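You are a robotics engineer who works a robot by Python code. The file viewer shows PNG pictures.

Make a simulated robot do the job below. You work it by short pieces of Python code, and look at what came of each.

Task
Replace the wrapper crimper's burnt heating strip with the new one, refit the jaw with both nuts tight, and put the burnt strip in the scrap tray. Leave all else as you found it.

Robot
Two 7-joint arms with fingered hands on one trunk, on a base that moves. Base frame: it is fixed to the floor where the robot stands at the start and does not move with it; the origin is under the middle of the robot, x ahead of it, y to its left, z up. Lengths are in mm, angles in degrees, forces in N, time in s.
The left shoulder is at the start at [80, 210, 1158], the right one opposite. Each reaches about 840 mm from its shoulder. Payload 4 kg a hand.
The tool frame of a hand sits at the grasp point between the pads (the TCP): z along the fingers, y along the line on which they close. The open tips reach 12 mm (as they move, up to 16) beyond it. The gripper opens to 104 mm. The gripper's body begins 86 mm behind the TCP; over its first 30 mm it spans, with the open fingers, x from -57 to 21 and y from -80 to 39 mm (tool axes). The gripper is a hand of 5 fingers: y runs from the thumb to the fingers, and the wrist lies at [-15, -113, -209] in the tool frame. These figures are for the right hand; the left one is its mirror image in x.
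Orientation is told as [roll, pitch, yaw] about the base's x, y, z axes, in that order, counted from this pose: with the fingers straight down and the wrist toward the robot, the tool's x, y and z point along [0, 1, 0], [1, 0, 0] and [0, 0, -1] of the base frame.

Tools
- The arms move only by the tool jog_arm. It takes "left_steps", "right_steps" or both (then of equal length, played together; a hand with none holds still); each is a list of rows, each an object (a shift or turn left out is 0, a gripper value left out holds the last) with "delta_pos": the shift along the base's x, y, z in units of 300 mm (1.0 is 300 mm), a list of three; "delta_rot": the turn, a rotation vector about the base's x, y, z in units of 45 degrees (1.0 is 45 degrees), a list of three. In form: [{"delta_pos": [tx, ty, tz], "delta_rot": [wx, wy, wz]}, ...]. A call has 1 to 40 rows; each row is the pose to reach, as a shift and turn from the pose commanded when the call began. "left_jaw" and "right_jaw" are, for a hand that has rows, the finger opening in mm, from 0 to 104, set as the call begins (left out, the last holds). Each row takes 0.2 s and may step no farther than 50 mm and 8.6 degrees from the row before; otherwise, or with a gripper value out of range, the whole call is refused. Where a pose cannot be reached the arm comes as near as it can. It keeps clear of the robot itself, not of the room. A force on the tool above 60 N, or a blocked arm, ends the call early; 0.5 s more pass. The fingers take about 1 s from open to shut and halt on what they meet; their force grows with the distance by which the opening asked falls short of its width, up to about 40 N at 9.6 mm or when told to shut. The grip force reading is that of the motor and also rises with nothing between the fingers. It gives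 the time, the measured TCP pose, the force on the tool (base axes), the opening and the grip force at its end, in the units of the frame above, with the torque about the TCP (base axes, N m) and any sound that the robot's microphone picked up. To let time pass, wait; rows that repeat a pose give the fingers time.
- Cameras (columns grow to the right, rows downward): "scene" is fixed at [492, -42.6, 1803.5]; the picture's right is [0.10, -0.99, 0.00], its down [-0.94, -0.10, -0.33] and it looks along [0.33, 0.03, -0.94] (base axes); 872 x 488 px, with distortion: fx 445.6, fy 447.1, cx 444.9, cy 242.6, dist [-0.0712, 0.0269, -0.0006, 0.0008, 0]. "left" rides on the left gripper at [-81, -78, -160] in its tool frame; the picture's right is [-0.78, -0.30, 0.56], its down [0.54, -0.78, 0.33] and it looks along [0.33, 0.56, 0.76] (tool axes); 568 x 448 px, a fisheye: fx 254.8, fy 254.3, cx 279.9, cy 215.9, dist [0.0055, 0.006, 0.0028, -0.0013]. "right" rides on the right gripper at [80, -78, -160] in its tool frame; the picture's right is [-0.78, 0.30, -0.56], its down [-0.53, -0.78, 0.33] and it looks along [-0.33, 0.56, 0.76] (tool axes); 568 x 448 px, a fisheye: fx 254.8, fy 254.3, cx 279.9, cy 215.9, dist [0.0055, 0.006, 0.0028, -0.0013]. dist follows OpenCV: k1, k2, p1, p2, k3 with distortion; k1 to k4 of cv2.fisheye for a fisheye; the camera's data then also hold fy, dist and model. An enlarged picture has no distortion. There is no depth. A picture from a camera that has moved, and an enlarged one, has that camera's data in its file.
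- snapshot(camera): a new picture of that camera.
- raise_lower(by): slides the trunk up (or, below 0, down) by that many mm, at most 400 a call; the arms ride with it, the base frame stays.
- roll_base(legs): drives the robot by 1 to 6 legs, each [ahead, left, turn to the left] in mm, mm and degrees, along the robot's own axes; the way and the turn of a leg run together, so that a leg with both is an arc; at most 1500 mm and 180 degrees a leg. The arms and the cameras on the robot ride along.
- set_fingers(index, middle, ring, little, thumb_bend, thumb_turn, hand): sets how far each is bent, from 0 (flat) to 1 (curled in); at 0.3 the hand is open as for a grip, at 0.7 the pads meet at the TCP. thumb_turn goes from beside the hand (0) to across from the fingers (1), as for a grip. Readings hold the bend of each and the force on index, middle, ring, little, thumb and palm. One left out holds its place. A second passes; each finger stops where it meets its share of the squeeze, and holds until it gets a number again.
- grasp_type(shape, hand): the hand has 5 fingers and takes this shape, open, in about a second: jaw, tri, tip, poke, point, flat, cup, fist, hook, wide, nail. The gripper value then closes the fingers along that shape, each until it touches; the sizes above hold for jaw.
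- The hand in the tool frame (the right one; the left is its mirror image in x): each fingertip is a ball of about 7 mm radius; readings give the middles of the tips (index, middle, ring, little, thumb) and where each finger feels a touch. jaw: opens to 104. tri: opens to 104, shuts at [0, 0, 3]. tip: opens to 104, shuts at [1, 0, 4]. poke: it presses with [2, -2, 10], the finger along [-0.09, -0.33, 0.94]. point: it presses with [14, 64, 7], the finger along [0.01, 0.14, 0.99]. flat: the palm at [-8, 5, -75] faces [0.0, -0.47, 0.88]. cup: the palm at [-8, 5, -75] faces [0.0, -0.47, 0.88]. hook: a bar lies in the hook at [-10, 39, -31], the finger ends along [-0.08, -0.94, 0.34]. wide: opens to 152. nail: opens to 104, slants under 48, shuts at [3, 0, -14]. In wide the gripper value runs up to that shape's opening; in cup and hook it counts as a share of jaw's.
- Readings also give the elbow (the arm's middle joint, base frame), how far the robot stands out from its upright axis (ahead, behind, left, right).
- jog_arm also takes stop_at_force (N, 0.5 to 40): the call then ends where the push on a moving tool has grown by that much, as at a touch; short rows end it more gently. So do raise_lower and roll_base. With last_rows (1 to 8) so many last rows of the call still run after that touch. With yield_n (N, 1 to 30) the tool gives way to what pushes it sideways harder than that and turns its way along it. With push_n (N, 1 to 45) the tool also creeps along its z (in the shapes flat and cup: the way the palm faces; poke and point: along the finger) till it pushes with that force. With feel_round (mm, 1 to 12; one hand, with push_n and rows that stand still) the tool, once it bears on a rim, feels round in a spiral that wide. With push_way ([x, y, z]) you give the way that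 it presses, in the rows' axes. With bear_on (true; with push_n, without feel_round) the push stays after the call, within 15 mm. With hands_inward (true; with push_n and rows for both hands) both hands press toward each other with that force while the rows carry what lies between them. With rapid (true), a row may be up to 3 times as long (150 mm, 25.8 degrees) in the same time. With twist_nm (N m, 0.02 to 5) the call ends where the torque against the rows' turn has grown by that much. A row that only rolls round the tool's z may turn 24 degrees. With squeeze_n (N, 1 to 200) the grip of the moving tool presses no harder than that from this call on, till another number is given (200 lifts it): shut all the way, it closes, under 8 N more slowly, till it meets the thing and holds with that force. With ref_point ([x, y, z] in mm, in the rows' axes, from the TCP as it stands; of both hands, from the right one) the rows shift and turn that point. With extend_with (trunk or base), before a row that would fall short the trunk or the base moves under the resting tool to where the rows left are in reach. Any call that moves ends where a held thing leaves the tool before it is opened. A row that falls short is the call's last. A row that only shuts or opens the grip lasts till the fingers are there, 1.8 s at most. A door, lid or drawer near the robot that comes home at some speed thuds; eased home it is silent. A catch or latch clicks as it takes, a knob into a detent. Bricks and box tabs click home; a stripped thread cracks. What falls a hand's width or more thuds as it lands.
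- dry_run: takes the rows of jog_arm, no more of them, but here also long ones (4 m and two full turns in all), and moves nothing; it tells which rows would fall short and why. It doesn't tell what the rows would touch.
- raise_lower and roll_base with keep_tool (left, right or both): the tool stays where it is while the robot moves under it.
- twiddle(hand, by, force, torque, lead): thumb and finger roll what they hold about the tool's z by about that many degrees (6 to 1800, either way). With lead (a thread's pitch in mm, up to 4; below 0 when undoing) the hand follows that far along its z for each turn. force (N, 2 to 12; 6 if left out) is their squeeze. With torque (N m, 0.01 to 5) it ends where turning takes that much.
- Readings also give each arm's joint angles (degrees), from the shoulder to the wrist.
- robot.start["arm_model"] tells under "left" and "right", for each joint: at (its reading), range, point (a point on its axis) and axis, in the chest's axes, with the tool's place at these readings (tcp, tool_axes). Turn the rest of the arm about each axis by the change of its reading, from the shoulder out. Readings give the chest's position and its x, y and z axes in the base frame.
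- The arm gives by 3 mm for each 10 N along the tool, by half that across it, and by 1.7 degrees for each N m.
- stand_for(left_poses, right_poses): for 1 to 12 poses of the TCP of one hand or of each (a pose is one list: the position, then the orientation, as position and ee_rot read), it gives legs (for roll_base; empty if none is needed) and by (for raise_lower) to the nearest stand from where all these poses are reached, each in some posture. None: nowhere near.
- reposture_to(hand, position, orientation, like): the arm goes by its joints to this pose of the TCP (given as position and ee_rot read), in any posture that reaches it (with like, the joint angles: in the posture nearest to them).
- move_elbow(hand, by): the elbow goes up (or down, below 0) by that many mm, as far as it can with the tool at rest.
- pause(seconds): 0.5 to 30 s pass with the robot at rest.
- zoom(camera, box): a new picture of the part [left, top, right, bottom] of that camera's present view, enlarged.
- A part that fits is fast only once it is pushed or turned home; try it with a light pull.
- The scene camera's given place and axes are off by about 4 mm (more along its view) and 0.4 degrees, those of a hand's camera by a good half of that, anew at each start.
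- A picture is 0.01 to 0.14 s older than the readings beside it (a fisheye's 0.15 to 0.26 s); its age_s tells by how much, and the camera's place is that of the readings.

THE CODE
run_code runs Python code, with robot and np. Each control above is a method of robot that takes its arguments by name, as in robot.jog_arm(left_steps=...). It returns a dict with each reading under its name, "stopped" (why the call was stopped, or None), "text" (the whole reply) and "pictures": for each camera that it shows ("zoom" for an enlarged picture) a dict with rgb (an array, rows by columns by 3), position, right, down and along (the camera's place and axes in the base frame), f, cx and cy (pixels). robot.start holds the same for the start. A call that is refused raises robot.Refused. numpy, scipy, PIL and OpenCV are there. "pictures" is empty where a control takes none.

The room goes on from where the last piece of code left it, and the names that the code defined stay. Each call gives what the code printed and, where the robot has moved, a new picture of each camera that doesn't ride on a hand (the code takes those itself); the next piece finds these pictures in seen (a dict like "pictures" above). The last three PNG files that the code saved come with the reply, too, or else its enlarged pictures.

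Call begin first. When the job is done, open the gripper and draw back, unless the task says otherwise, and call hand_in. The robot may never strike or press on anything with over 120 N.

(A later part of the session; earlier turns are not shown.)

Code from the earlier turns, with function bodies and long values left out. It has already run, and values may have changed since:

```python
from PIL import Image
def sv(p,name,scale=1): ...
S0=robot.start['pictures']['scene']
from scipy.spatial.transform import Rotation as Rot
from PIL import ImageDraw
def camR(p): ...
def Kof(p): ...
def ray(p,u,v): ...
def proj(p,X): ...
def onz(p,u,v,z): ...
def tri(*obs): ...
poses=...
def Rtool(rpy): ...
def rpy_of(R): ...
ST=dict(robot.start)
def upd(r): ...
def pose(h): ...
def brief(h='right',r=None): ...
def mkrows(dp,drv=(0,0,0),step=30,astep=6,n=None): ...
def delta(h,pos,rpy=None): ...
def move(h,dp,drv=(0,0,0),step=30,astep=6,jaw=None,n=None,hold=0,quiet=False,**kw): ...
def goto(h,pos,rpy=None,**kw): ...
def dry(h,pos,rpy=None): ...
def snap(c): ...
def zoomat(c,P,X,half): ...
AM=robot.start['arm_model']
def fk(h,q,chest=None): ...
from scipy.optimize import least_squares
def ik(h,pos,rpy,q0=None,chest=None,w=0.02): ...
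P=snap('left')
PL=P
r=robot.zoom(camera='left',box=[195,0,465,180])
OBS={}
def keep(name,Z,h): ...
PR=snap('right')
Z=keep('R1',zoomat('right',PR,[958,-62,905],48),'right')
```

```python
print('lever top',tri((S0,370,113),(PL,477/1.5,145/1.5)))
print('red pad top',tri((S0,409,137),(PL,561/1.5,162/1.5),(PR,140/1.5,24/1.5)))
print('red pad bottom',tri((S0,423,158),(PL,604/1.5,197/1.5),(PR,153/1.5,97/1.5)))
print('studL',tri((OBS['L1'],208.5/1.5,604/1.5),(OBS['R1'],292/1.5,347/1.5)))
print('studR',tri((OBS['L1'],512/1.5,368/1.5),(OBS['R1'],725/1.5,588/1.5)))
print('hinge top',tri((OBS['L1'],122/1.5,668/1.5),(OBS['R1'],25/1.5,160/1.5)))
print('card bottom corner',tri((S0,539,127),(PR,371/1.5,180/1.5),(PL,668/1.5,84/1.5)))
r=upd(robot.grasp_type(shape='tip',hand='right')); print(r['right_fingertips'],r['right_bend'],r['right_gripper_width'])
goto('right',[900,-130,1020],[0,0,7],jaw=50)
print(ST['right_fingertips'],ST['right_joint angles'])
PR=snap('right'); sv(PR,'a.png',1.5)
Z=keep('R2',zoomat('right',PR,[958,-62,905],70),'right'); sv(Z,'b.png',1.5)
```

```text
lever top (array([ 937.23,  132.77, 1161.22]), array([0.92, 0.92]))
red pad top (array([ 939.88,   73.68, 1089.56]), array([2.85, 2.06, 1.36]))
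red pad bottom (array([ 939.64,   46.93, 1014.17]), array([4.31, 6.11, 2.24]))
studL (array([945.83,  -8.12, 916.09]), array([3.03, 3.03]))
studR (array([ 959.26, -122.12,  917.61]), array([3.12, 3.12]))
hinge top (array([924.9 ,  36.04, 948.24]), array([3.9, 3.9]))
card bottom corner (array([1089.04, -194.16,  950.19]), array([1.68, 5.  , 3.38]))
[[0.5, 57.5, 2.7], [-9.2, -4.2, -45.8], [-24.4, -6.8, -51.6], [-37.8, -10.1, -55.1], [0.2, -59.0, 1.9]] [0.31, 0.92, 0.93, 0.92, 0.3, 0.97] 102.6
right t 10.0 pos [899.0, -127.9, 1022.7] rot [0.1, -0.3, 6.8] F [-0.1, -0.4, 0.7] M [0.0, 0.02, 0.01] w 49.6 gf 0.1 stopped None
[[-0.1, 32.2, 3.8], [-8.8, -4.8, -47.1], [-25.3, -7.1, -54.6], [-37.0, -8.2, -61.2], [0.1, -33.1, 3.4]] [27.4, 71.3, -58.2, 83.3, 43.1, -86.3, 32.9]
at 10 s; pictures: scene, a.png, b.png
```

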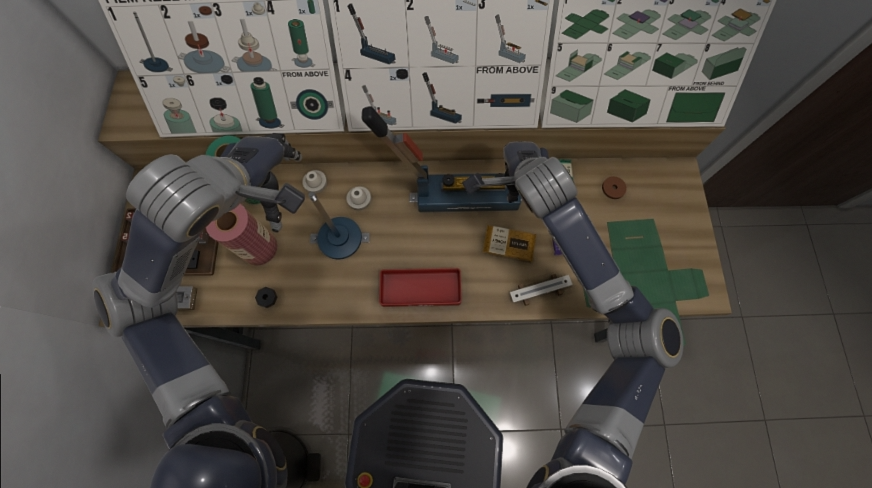

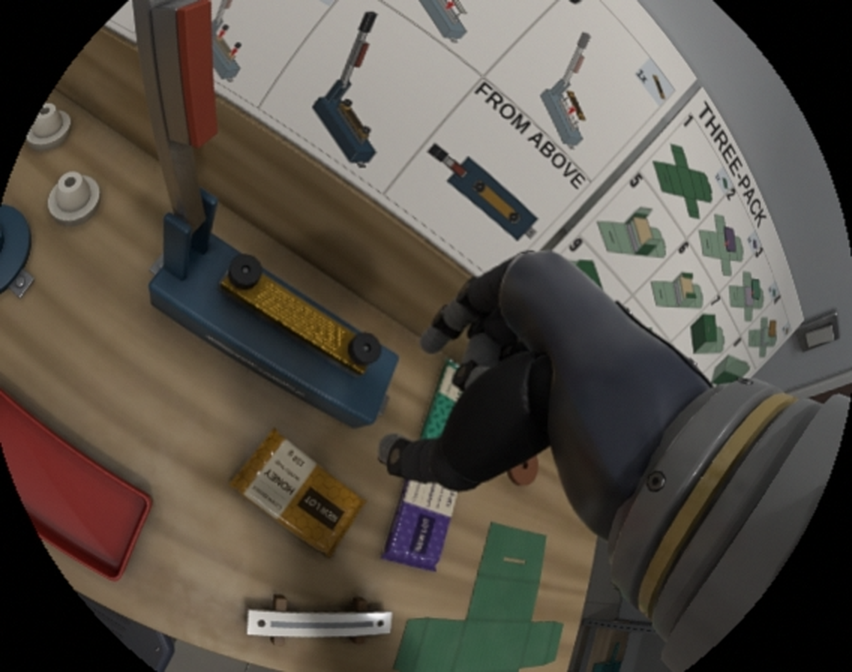

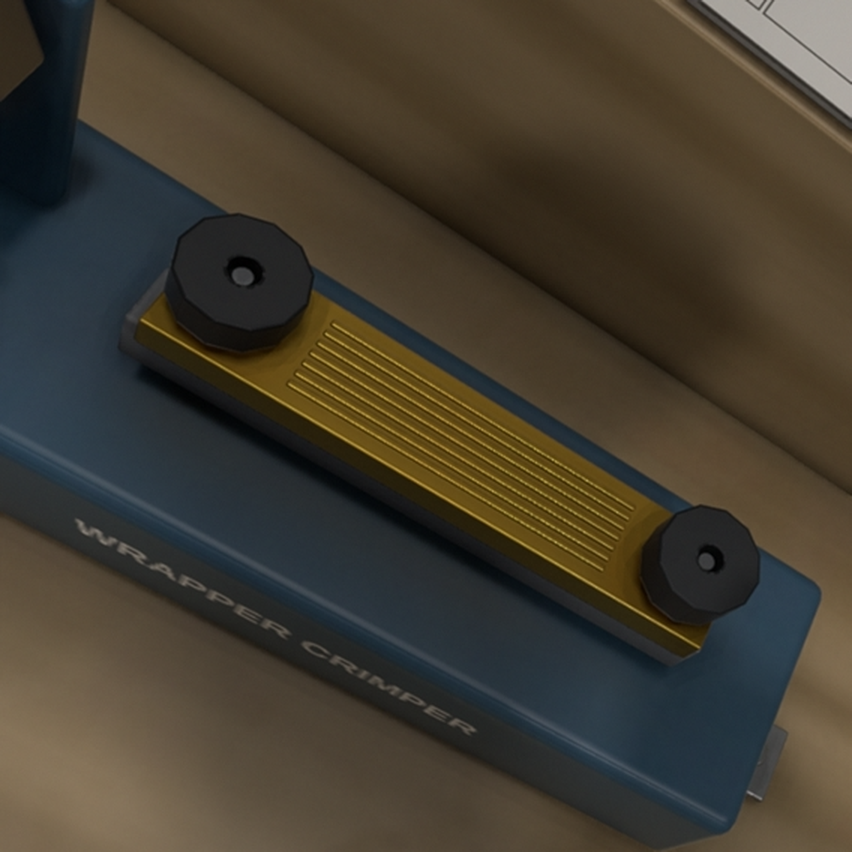

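```python
SL=np.array([948,-6,914.]); SR=np.array([961.5,-121,914.]); HL=np.array([720,-179,838.]); HR=np.array([763,-287,838.])
def inview(P,X,m=10):
    u,v=proj(P,X); return m<u<568-m and m<v<448-m and np.hypot(u-280,v-216)<280
def montage(ims,name,cols=3,size=400,labels=None):
    rows=(len(ims)+cols-1)//cols; M=Image.new('RGB',(cols*size,rows*size))
    for i,a in enumerate(ims):
        im=Image.fromarray(np.asarray(a).astype(np.uint8)).resize((size,size),Image.LANCZOS)
        if labels: ImageDraw.Draw(im).text((4,4),str(labels[i]),fill=(255,255,0))
        M.paste(im,((i%cols)*size,(i//cols)*size))
    M.save(name)
def grab(tag,h,pts,half=30):
    P=snap(h); keep(tag,P,h); out=[]
    for n,X in pts.items():
        if inview(P,X): keep(tag+'_'+n,zoomat(h,P,X,half),h); out.append(tag+'_'+n)
    return out
pts=dict(SL=SL,SR=SR,HL=HL,HR=HR)
names=[]
names+=grab('V2','right',pts)
for tag,p,e in [('V3',[935,-180,965],[0,0,-25]),('V4',[900,-110,985],[0,0,45]),('V5',[860,-150,960],[0,-30,7]),('V6',[800,-260,930],[0,-5,20]),('V7',[960,-200,965],[-20,0,0])]:
    if tag=='V7': goto('right',[850,-230,1000],[0,0,7],quiet=True)
    goto('right',p,e,hold=2)
    names+=grab(tag,'right',pts)
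print(names)
montage([OBS[n]['rgb'] for n in names],'a.png',cols=5,size=284,labels=names)
```

```text
right t 11.8 pos [935.3, -181.9, 964.0] rot [-0.1, 0.3, -24.8] F [-0.2, 0.8, 0.7] M [-0.04, 0.02, -0.02] w 49.6 gf 0.1 stopped None
right t 14.6 pos [900.8, -109.8, 985.2] rot [0.0, 0.2, 45.2] F [0.2, 0.2, -0.1] M [-0.01, 0.01, 0.02] w 49.6 gf 0.0 stopped None
right t 17.8 pos [860.8, -151.1, 958.6] rot [0.2, -30.1, 6.7] F [-0.3, 0.1, 0.6] M [0.0, -0.03, -0.02] w 49.6 gf 0.0 stopped None
right t 19.4 pos [798.0, -259.3, 931.0] rot [-0.2, -5.4, 20.2] F [0.1, 0.8, 0.0] M [-0.03, 0.06, -0.02] w 49.6 gf 0.1 stopped None
right t 22.3 pos [960.7, -198.3, 965.4] rot [-20.0, -0.2, -0.4] F [-0.7, 0.7, -0.3] M [-0.02, -0.01, 0.0] w 49.6 gf 0.3 stopped None
['V2_SL', 'V2_SR', 'V2_HL', 'V2_HR', 'V3_SL', 'V3_SR', 'V3_HR', 'V4_SL', 'V4_SR', 'V4_HL', 'V5_SL', 'V5_SR', 'V6_SL', 'V6_SR', 'V6_HL', 'V6_HR', 'V7_SL', 'V7_SR', 'V7_HR']
at 22 s; pictures: scene, a.png
```

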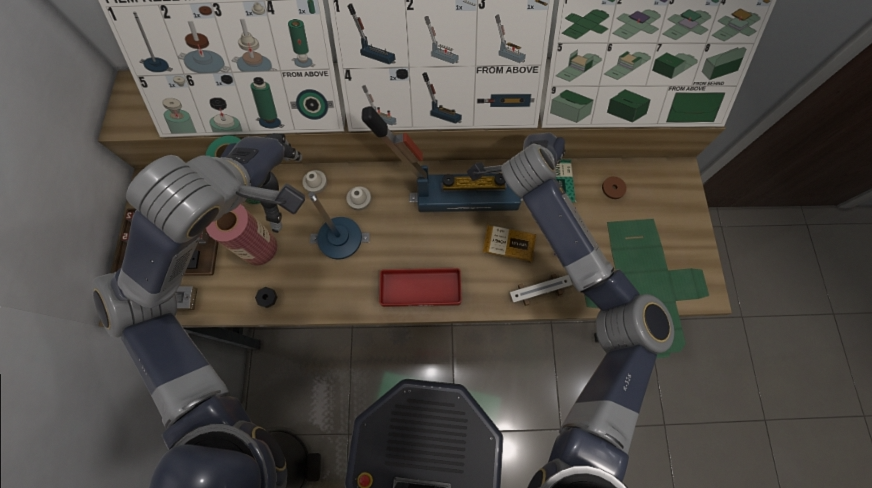

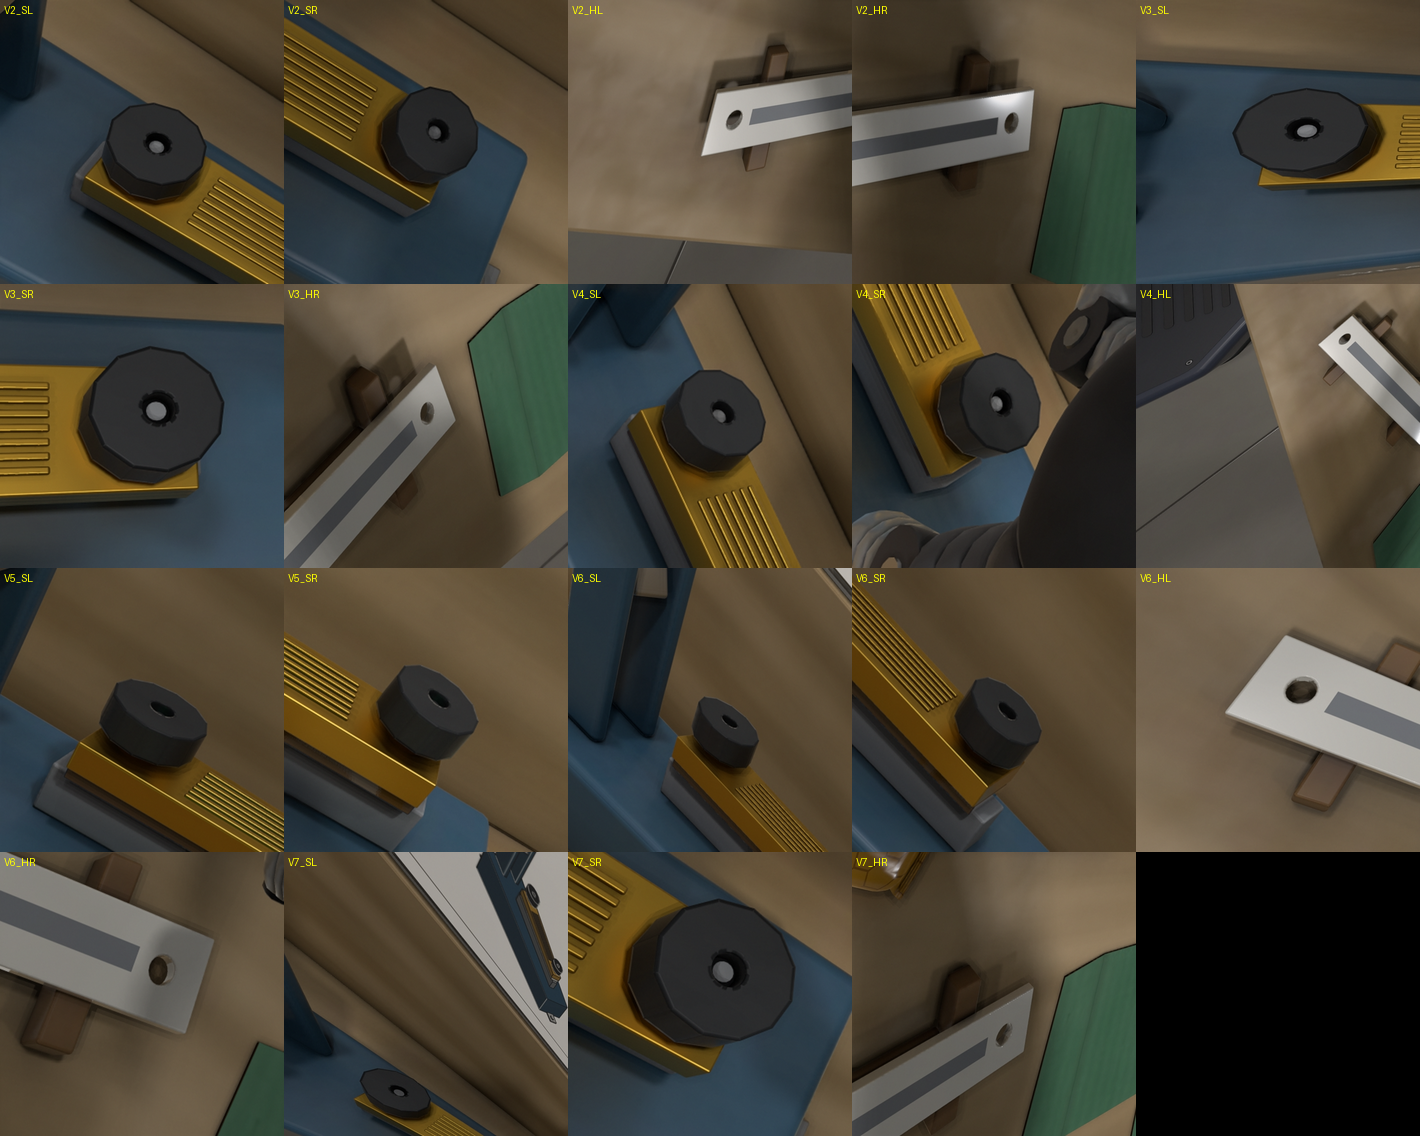

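```python
picks={'V2_SL':(156.5,147),'V2_SR':(150.5,132),'V2_HL':(166.5,119.5),'V2_HR':(159,123),'V3_SL':(171,131),'V3_SR':(156,127),'V3_HR':(143,128),'V4_SL':(151,132),'V4_SR':(145,120),'V4_HL':(208.5,55),'V6_HL':(165,122),'V6_HR':(162,117),'V7_SL':(115,240),'V7_SR':(155,119.5),'V7_HR':(152,182)}
DATA=[(k,k.split('_')[1],np.array(v)*2) for k,v in picks.items()]
DATA+=[('V5_SL','NL',np.array([163,141.])*2),('V5_SR','NR',np.array([155,130.5])*2),('V6_SL','NL',np.array([162,153.])*2),('V6_SR','NR',np.array([155,142.5])*2)]
DATA+=[('V2_SL','NL',np.array([157.5,145.5])*2),('V2_SR','NR',np.array([153.5,130.5])*2),('V3_SR','NR',np.array([159,124.5])*2),('V7_SR','NR',np.array([159,118.5])*2)]
DATA+=[('R1','SL',np.array([292,347])/1.5),('R1','SR',np.array([725,588])/1.5)]
def corr(P,c,dv=None):
    Q=dict(P); R=camR(P); R2=R@Rot.from_rotvec(np.radians(c[:3])).as_matrix(); pos=np.array(P['position'])+R@c[3:6]
    if dv is not None:
        R2=Rot.from_rotvec(np.radians(dv[:3])).as_matrix()@R2; pos=pos+dv[3:]
    Q['position']=pos; Q['right'],Q['down'],Q['along']=R2.T; return Q
views=sorted({k.split('_')[0] for k,_,_ in DATA})
def unpack(x):
    c=x[:6]; PT=dict(SL=x[6:9],SR=x[9:12],HL=x[12:15],HR=x[15:18]); PT['NL']=PT['SL']+[0,0,x[18]]; PT['NR']=PT['SR']+[0,0,x[18]]
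    return c,PT,{v:x[19+6*i:25+6*i] for i,v in enumerate(views)}
def res(x,show=False):
    c,PT,DV=unpack(x); out=[]
    for k,n,uv in DATA:
        o,d=ray(corr(OBS[k],c,DV[k.split('_')[0]]),*uv); e=np.cross(PT[n]-o,d); out+=list(e/0.2)
        if show: print(k,n,round(np.linalg.norm(e),2))
    out+=list(c[:3]/0.25)+list(c[3:]/2.5)
    for v in DV.values(): out+=list(v[:3]/0.07)+list(v[3:]/0.4)
    return np.array(out)
x0=np.r_[np.zeros(6),SL,SR,HL,HR,2,np.zeros(6*len(views))]
s=least_squares(res,x0); c,PT,DV=unpack(s.x); res(s.x,True)
sd=np.sqrt(np.diag(np.linalg.inv(s.jac.T@s.jac)))
print('cal',c,sd[:6]); print(PT,sd[6:19]); print(DV); print(np.linalg.norm(PT['SL']-PT['SR']),np.linalg.norm(PT['HL']-PT['HR']),s.cost)
```

```text
V2_SL SL 0.17
V2_SR SR 0.05
V2_HL HL 0.09
V2_HR HR 0.07
V3_SL SL 0.13
V3_SR SR 0.04
V3_HR HR 0.27
V4_SL SL 0.11
V4_SR SR 0.06
V4_HL HL 0.1
V6_HL HL 0.16
V6_HR HR 0.12
V7_SL SL 0.2
V7_SR SR 0.16
V7_HR HR 0.2
V5_SL NL 0.17
V5_SR NR 0.05
V6_SL NL 0.16
V6_SR NR 0.14
V2_SL NL 0.25
V2_SR NR 0.22
V3_SR NR 0.21
V7_SR NR 0.19
R1 SL 0.09
R1 SR 0.1
cal [ 0.22 -0.32 -0.09 -1.99  4.2  -0.67] [0.11 0.11 0.13 0.87 0.84 0.95]
{'SL': array([945.94,  -3.7 , 912.28]), 'SR': array([ 960.67, -118.62,  912.36]), 'HL': array([ 717.48, -179.45,  838.34]), 'HR': array([ 761.72, -286.53,  838.43]), 'NL': array([945.94,  -3.7 , 913.79]), 'NR': array([ 960.67, -118.62,  913.88])} [0.74 0.83 1.06 0.63 0.67 1.01 0.69 0.69 1.24 0.68 0.67 1.25 0.27]
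{'R1': array([ 0.02,  0.  , -0.01,  0.02,  0.07, -0.05]), 'V2': array([ 0.09, -0.1 , -0.05,  0.68,  0.24, -0.13]), 'V3': array([-0.07,  0.02,  0.17, -0.06, -0.01,  0.06]), 'V4': array([-0.02,  0.02, -0.07, -0.11, -0.24,  0.2 ]), 'V5': array([ 0.03,  0.01,  0.07, -0.22,  0.45,  0.04]), 'V6': array([-0.05,  0.02, -0.  ,  0.07, -0.19, -0.36]), 'V7': array([-0.03,  0.04, -0.09, -0.38, -0.33,  0.24])}
115.85910687151241 115.85721045368355 22.935945536613392
at 22 s; pictures: none, as the robot has not moved
```

```python
CAL={'right':c.copy(),'left':np.zeros(6),'scene':np.zeros(6)}
def C(k):
    P=OBS[k] if isinstance(k,str) else k
    dv=DV.get(k.split('_')[0]) if isinstance(k,str) else None
    return corr(P,CAL[P['hand']],dv)
SL,SR,HL,HR=PT['SL'],PT['SR'],PT['HL'],PT['HR']
MID=(SL+SR)/2; U=(SL-SR); U[2]=0; U/=np.linalg.norm(U); V=np.array([U[1],-U[0],0]); YAW=np.degrees(np.arctan2(V[1],V[0])); print(MID,U,V,YAW)
def W(u,v,z): return np.array([MID[0],MID[1],0])+u*U+v*V+[0,0,z]
def uvz(X): d=np.array(X)-MID; return np.array([d@U,d@V,X[2]])
def bright(a,g=0.7): return (255*(np.asarray(a)/255.)**g).astype(np.uint8)
montage([bright(OBS[n]['rgb']) for n in ['V5_SL','V5_SR','V2_SL','V2_SR','V4_SL','V4_SR']],'a.png',cols=2,size=568)
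```

```text
[953.3  -61.16 912.32] [-0.13  0.99  0.  ] [0.99 0.13 0.  ] 7.303858170199165
at 22 s; pictures: a.png
```

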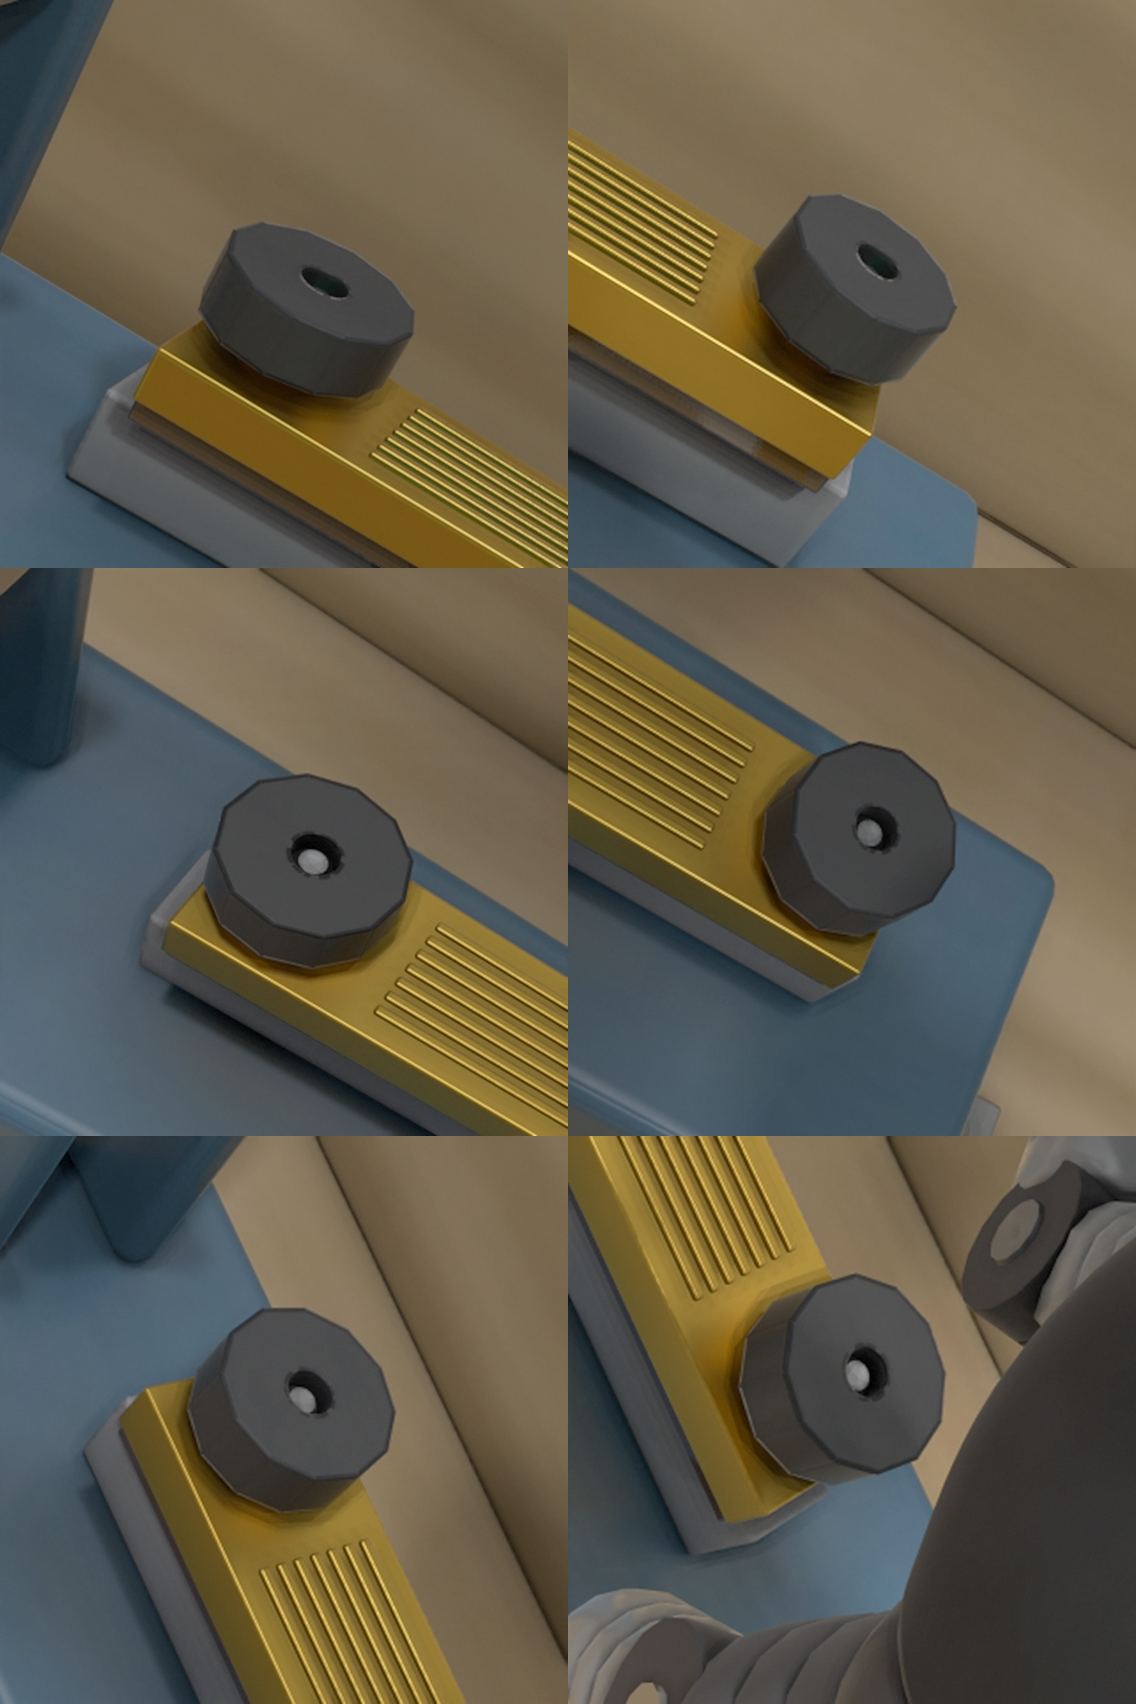

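```python
def T(*obs):
    X,e=tri(*[(C(k),u,v) for k,u,v in obs]); return X,e
def onv(P,u,v,vv):
    o,d=ray(P,u,v); t=(vv-(o-MID)@V)/(d@V); return o+t*d
for nm,obs in {'jaw top FL':[('V5_SL',161,349),('V2_SL',172,921-568),('V4_SL',147,1389-1136)],
 'jaw bot FL':[('V5_SL',135,400),('V2_SL',163,950-568),('V4_SL',120,1421-1136)],
 'jaw top FR':[('V5_SR',871-568,435),('V2_SR',858-568,974-568),('V4_SR',764-568,1516-1136)],
 'jaw bot FR':[('V5_SR',832-568,479),('V2_SR',827-568,988-568),('V4_SR',726-568,1522-1136)],
 'bed bot FL':[('V5_SL',66,475),('V2_SL',141,965-568),('V4_SL',83,1450-1136)],
 'bed top FL':[('V5_SL',108,396),('V2_SL',150,917-568)],
 }.items():
    X,e=T(*obs); print(nm,uvz(X),e)
print('strip bot FL',uvz(onv(C('V5_SL'),128,416,-12)),uvz(onv(C('V5_SL'),128,416,-13)))
for k,ps in {'V2_SL':[(305,774-568),(411,860-568),(317,937-568),(215,857-568)],'V4_SR':[(856-568,1274-1136),(945-568,1380-1136),(876-568,1473-1136),(782-568,1368-1136)]}.items():
    print([uvz(onz(C(k),*p,913.8)) for p in ps])
print('nut bottom front',uvz(onv(C('V5_SL'),255,383,-14)))
```

```text
jaw top FL [ 69.8  -12.6  897.01] [0.36 0.11 0.26]
jaw bot FL [ 69.72 -12.88 887.36] [0.36 0.21 0.23]
jaw top FR [-69.72 -13.39 897.6 ] [0.13 0.2  0.09]
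jaw bot FR [-69.36 -13.46 888.13] [0.16 0.14 0.26]
bed bot FL [ 74.65  -7.15 865.23] [0.21 0.09 0.29]
bed top FL [ 74.95  -6.24 880.82] [0.45 0.45]
strip bot FL [ 69.46 -12.   883.62] [ 69.19 -13.   884.32]
[array([ 66.33,  11.08, 913.8 ]), array([ 47.53,   8.23, 913.8 ]), array([ 51.16, -11.08, 913.8 ]), array([ 68.21,  -8.53, 913.8 ])]
[array([-45.69,   6.07, 913.8 ]), array([-64.18,  12.19, 913.8 ]), array([-69.81,  -5.17, 913.8 ]), array([-51.79, -11.7 , 913.8 ])]
nut bottom front [ 56.61 -14.   901.18]
at 22 s; pictures: none, as the robot has not moved
```

```python
def fine(h,pos,rpy,tol=0.5,it=3,**kw):
    for i in range(it):
        dp,drv=delta(h,pos,rpy)
        if np.linalg.norm(dp)<tol and np.linalg.norm(drv)<0.35: break
        move(h,dp,drv,hold=1,quiet=True,**kw)
    brief(h)
goto('right',[SR[0],SR[1],975],[0,0,YAW],jaw=44)
fine('right',[SR[0],SR[1],935],[0,0,YAW])
def tipsW(h='right'):
    p,e=pose(h); return np.array(ST[h+'_fingertips'])@Rtool(e).T+p
print(ST['right_fingertips'],tipsW())
def look(h,X,half,tag=None):
    P=snap(h); Z=zoomat(h,P,X,half); return keep(tag or 'tmp',Z,h)
def mark(Z,pts,name,scale=1.5,g=0.75,lines=None):
    Q=corr(Z,CAL[Z['hand']]); im=Image.fromarray(bright(Z['rgb'],g)); im=im.resize((int(im.width*scale),int(im.height*scale)),Image.LANCZOS); d=ImageDraw.Draw(im)
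    for X in pts:
        u,v=proj(Q,X)*scale; d.line([u-5,v,u+5,v],fill=(0,255,0)); d.line([u,v-5,u,v+5],fill=(0,255,0))
    for L in (lines or []):
        d.line([tuple(proj(Q,X)*scale) for X in L],fill=(0,255,255))
    im.save(name)
Z=look('right',pose('right')[0]-[0,0,10],60); mark(Z,[SR,tipsW()[0],tipsW()[4]],'a.png')
Z=look('left',SR,40); mark(Z,[SR,tipsW()[0],tipsW()[4]],'b.png')
```

```text
right t 23.6 pos [960.2, -121.0, 975.1] rot [0.0, 0.2, 7.5] F [-0.3, -0.1, -0.7] M [0.0, 0.01, 0.01] w 43.7 gf 0.1 stopped None
right t 25.8 pos [959.2, -118.2, 933.9] rot [-0.1, -0.1, 7.3] F [0.2, -0.8, -0.4] M [0.05, -0.01, -0.01] w 43.7 gf 0.1 stopped None
[[-0.2, 28.4, 3.5], [-8.8, -4.8, -47.1], [-25.3, -7.1, -54.6], [-35.7, -8.0, -61.2], [0.4, -30.0, 2.8]] [[ 987.4  -114.8   930.45]
 [ 955.47 -127.47  981.01]
 [ 955.27 -144.11  988.53]
 [ 955.68 -154.53  995.15]
 [ 929.4  -121.62  931.05]]
at 26 s; pictures: scene, a.png, b.png
```

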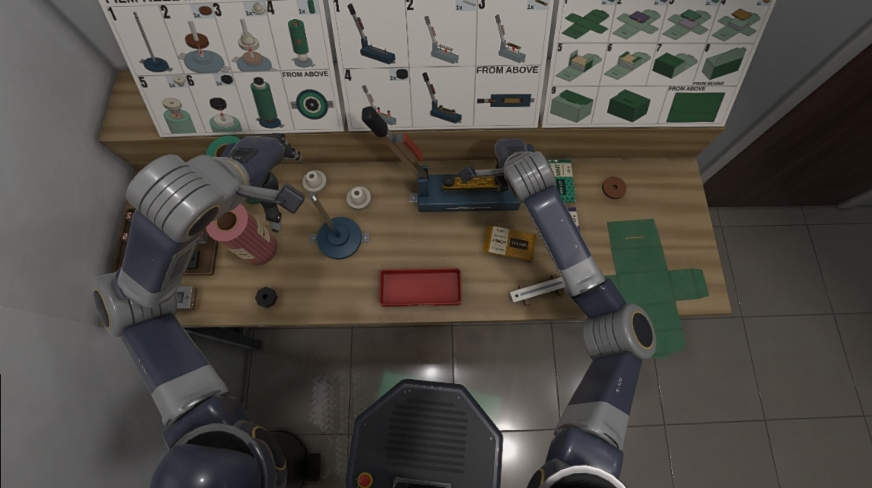

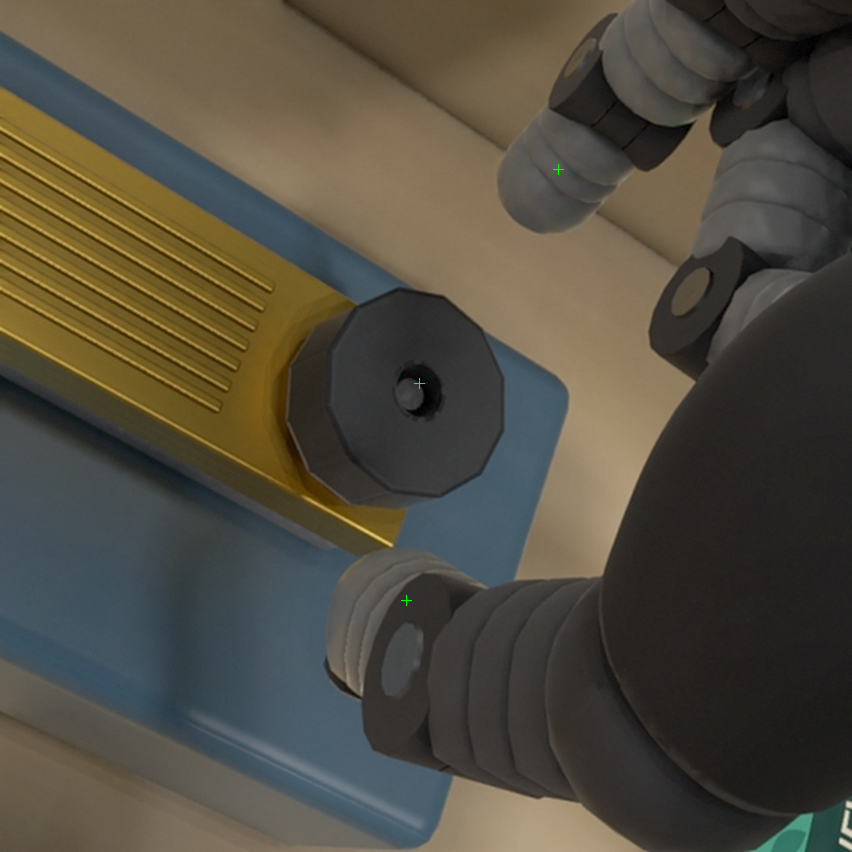

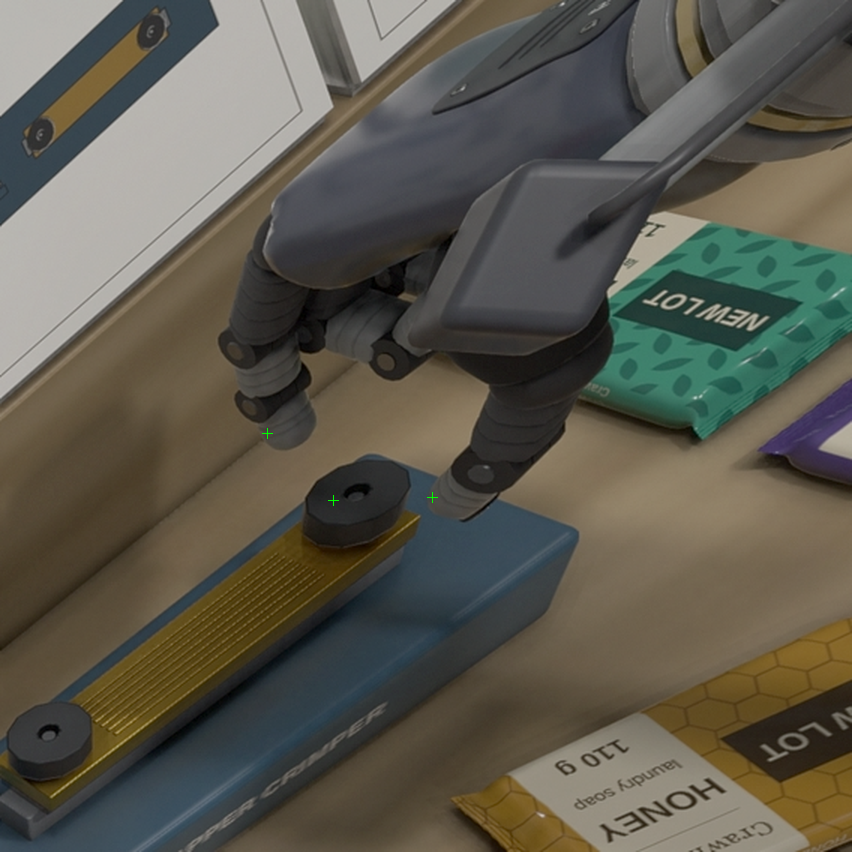

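```python
from scipy import ndimage as ndi
def findstud(Z,X,rad=3.5):
    Q=corr(Z,CAL[Z['hand']]); u,v=proj(Q,X); s=np.linalg.norm(proj(Q,np.array(X)+U)-[u,v]); s=max(s,np.linalg.norm(proj(Q,np.array(X)+V)-[u,v]))
    g=ndi.gaussian_filter(np.asarray(Z['rgb'],float).mean(2),1.0)
    # bright blob of stud size against dark ring
    d=ndi.gaussian_filter(g,1.0*s)-ndi.gaussian_filter(g,2.0*s)
    yy,xx=np.mgrid[:g.shape[0],:g.shape[1]]; m=np.hypot(xx-u,yy-v)<rad*s
    i=np.argmax(np.where(m,d,-1e9)); y,x=np.unravel_index(i,g.shape)
    w=np.where(np.hypot(xx-x,yy-y)<0.6*s,d-d[y,x]*0.8,0).clip(0); return np.array([(w*xx).sum(),(w*yy).sum()])/w.sum()
def camoff(h='right'):
    P=snap(h); out=[]
    for X in (SL,SR):
        if not inview(P,X,25): out.append(None); continue
        Z=keep('tmp',zoomat(h,P,X,24),h); uv=findstud(Z,X); out.append(onz(corr(Z,CAL[h]),*uv,X[2])-X)
    return out
print(pose('right'),camoff())
for i in range(4):
    move('right',[0,0,0],n=1,quiet=True); print(pose('right'),camoff(),ST['chest position'])
for d in ([0,0,2],[0,0,-2],[2,0,0],[-2,0,0]):
    move('right',d,n=1,hold=2,quiet=True); print(d,pose('right'),camoff(),ST['chest position'])
```

```text
(array([ 959.2, -118.2,  933.9]), array([-0.1, -0.1,  7.3])) [array([-1.74, -0.49,  0.  ]), array([-1.7 ,  0.47,  0.  ])]
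(array([ 959.1, -118.3,  933.8]), array([-0.1, -0.1,  7.3])) [array([-0.6 , -0.54,  0.  ]), array([-0.54, -0.14,  0.  ])] [290.1, 1.5, 1195.3]
(array([ 959.1, -118.2,  933.8]), array([-0.1, -0.1,  7.3])) [array([-0.61, -0.6 ,  0.  ]), array([-0.54, -0.13,  0.  ])] [290.1, 1.5, 1195.3]
(array([ 959.1, -118.2,  933.9]), array([-0.1, -0.2,  7.3])) [array([-0.58, -0.56,  0.  ]), array([-0.47, -0.15,  0.  ])] [290.1, 1.5, 1195.3]
(array([ 959.1, -118.2,  933.9]), array([-0.1, -0.1,  7.3])) [array([-0.58, -0.58,  0.  ]), array([-0.47, -0.17,  0.  ])] [290.1, 1.5, 1195.3]
[0, 0, 2] (array([ 960.4, -118.9,  935.4]), array([-0.1, -0.1,  7.3])) [array([ 0.27, -1.36,  0.  ]), array([ 0.51, -0.91,  0.  ])] [290.2, 1.5, 1195.3]
[0, 0, -2] (array([ 959. , -116.8,  933.6]), array([-0.1, -0.2,  7.3])) [array([ 0.98, -0.58,  0.  ]), array([ 1.17, -0.05,  0.  ])] [290.1, 1.5, 1195.3]
[2, 0, 0] (array([ 962. , -118.3,  933.5]), array([-0.1, -0.2,  7.3])) [array([-1.39, -2.13,  0.  ]), array([-1.24, -0.59,  0.  ])] [290.1, 1.6, 1195.3]
[-2, 0, 0] (array([ 959.5, -118.7,  933.1]), array([-0.1, -0.1,  7.3])) [array([-1.94, -2.14,  0.  ]), array([-1.83, -0.86,  0.  ])] [290.1, 1.5, 1195.3]
at 30 s; pictures: scene, 102_zoom.png, 105_zoom.png, 106_zoom.png
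```

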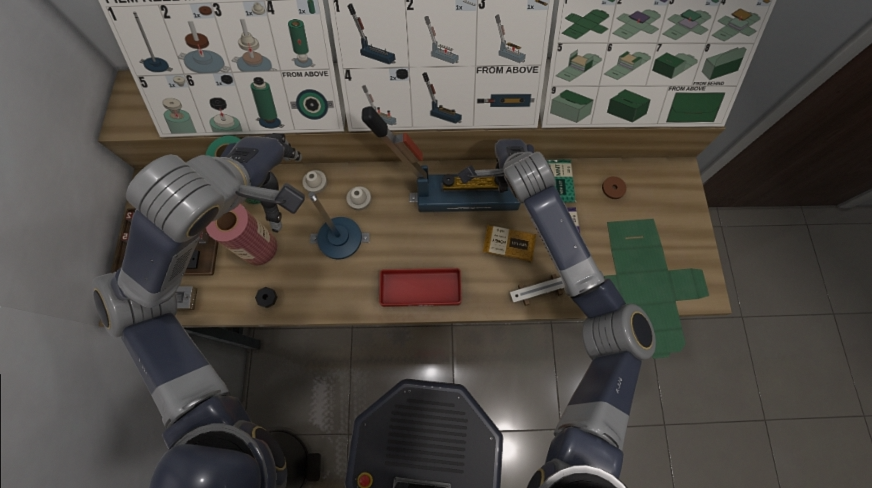

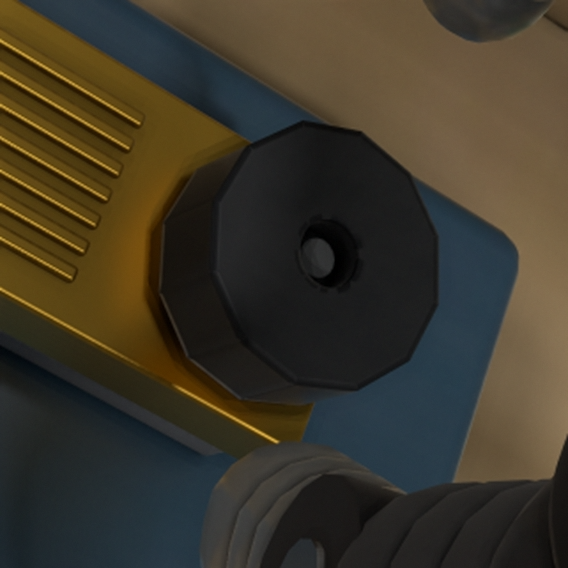

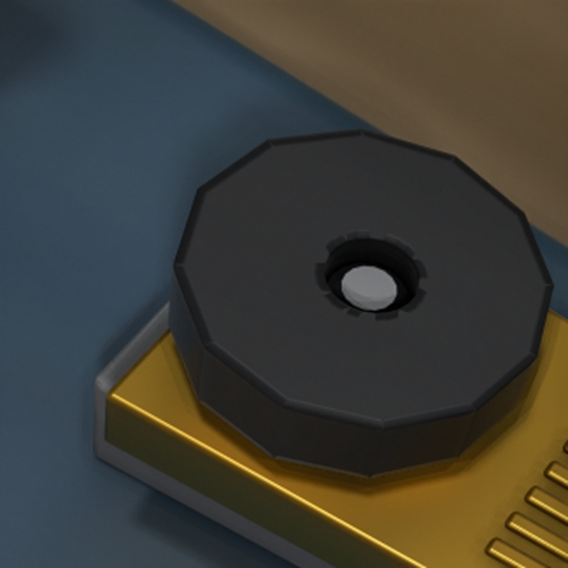

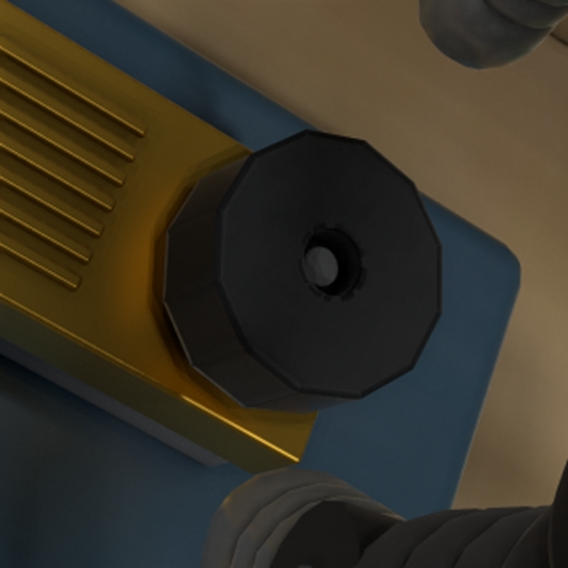

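```python
# nominal camera-in-tool, averaged over the pictures taken
def camtool(h):
    Rs=[];ps=[]
    for k,P in OBS.items():
        if P['hand']==h:
            Rt=Rtool(P['te']); Rs.append(Rt.T@camR(P)); ps.append(Rt.T@(P['position']-P['tp']))
    return Rot.from_matrix(np.array(Rs)).mean().as_matrix(),np.mean(ps,0),np.std(ps,0)
print(camtool('right'))
move('right',[1.0,-0.3,-22.3],step=8,hold=1,stop_at_force=5)
print(tipsW())
r=upd(robot.twiddle(hand='right',by=-360,force=8,lead=-1.5)); print(r['text'])
Z=look('right',SR,45); mark(Z,[SR,tipsW()[0],tipsW()[4]],'a.png')
Z=look('left',SR,30); mark(Z,[],'b.png')
```

```text
(array([[-0.78, -0.53, -0.33],
       [ 0.3 , -0.78,  0.56],
       [-0.56,  0.33,  0.76]]), array([  81.71,  -78.95, -160.27]), array([0.86, 0.79, 0.89]))
right t 31.4 pos [961.0, -117.3, 912.1] rot [0.2, 0.0, 7.3] F [0.3, 0.5, 0.0] M [0.03, 0.03, 0.02] w 43.7 gf 0.0 stopped None
[[ 989.19 -113.88  908.6 ]
 [ 957.38 -126.8   959.17]
 [ 957.2  -143.49  966.61]
 [ 957.63 -153.94  973.18]
 [ 931.19 -120.71  909.3 ]]
clock: 99.3
left_position: [765.8, 232.4, 1190.2]
left_ee_rot: [-0.1, 0.0, 0.1]
left_force: [0.7, 0.0, -0.7]
left_mean force: [0.12, -0.17, -0.15]
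left_moment: [0.02, 0.04, 0.03]
left_gripper_width: 103.8
left_grip_force: 0.2
left_shape: jaw
left_bend: [0.3, 0.3, 0.3, 0.3, 0.3, 0.97]
left_finger forces: [0.1, 0.0, 0.0, 0.0, 0.0, 0.0]
left_fingertips: [[-5.6, 58.1, 2.9], [10.2, 59.3, 4.6], [28.0, 59.8, -0.3], [43.3, 57.2, -18.7], [0.4, -58.3, 2.2]]
left_joint angles: [43.9, 88.4, -38.5, 101.2, 65.1, -115.7, 38.6]
left_elbow: [573.4, 426.0, 1169.8]
right_position: [963.0, -117.8, 913.5]
right_ee_rot: [0.1, 0.1, 6.4]
right_force: [-0.2, 0.5, 0.4]
right_mean force: [-0.06, -0.17, -0.42]
right_moment: [-0.01, 0.03, 0.01]
right_gripper_width: 31.0
right_grip_force: 0.1
right_shape: tip
right_bend: [0.57, 0.93, 0.95, 0.96, 0.58, 1.0]
right_finger forces: [0.0, 0.0, 0.0, 0.0, 0.0, 0.0]
right_fingertips: [[0.0, 22.7, 3.7], [-8.8, -4.8, -47.1], [-25.2, -6.6, -56.8], [-36.8, -8.8, -61.6], [0.1, -24.0, 4.0]]
right_joint angles: [13.9, 57.4, -43.7, 62.7, 25.2, -72.1, 19.9]
right_elbow: [600.6, -282.4, 1017.5]
trunk travel left (down, up): [-570.0, 270.0]
robot x, y, heading: [285.4, 5.2, -0.1]
stands out: [723.0, 270.0, 504.0, 355.0]
chest position: [290.1, 1.6, 1195.3]
chest axes: [[1.0, 0.0014, -0.0031], [-0.0014, 1.0, -0.0005], [0.0031, 0.0005, 1.0]]
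fingers rolled: -360.0
strokes: 7
at 99 s; pictures: scene, a.png, b.png
```

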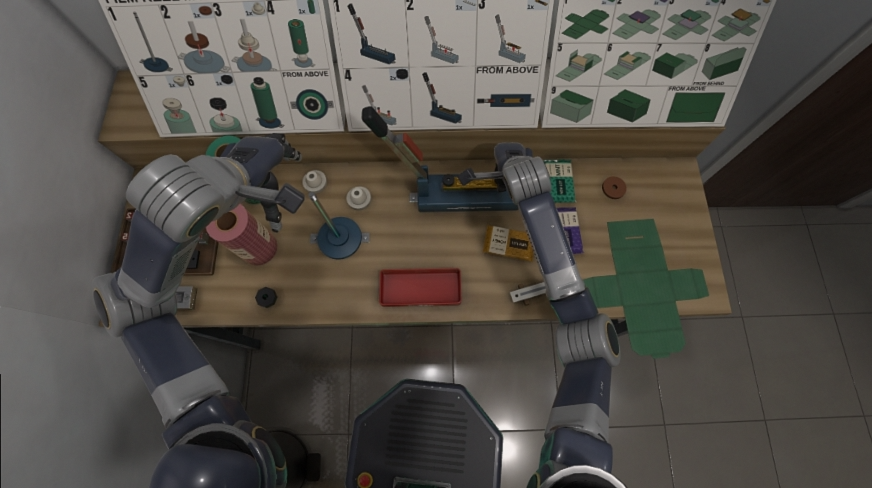

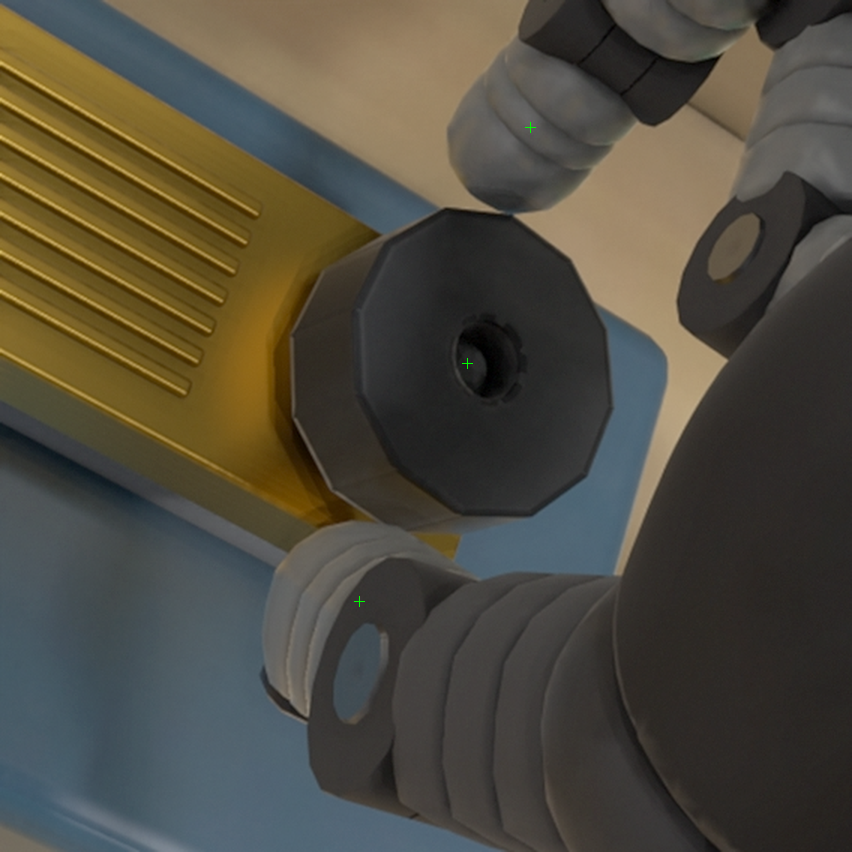

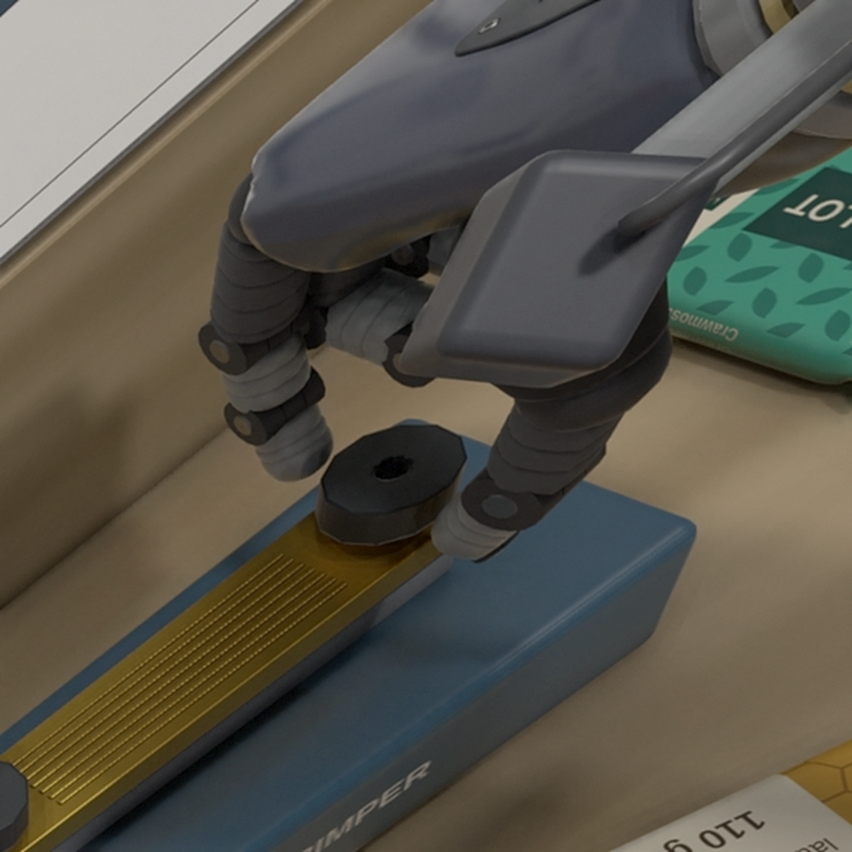

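```python
import time
def extra(r):
    t=r['text'].split('\n'); i=[k for k,l in enumerate(t) if l.startswith('chest axes')]
    print('|'.join(t[i[0]+1:]) if i else r['text'], '| stopped:',r['stopped'])
def nutz(Z,uv,S):
    o,d=ray(corr(Z,CAL[Z['hand']]),*uv); t=((S[:2]-o[:2])@d[:2])/(d[:2]@d[:2]); X=o+t*d; return X
print(nutz(keep('tmp',Z,'left'),(393/1.5,467/1.5),SR))
t0=time.time()
r=upd(robot.twiddle(hand='right',by=-720,force=6,lead=-1.5)); extra(r); brief(); print(time.time()-t0)
Z=look('right',SR,45); mark(Z,[SR,tipsW()[0],tipsW()[4]],'a.png')
Z=look('left',SR,30); mark(Z,[],'b.png')
```

```text
[ 956.56 -122.67  916.62]
fingers rolled: -410.0|strokes: 7 | stopped: None
right t 166.7 pos [963.5, -119.0, 917.4] rot [0.3, 0.3, 56.6] F [-0.4, 0.5, -0.6] M [-0.03, -0.01, -0.02] w 30.2 gf 0.0 stopped None
96.54087567329407
at 167 s; pictures: scene, a.png, b.png
```

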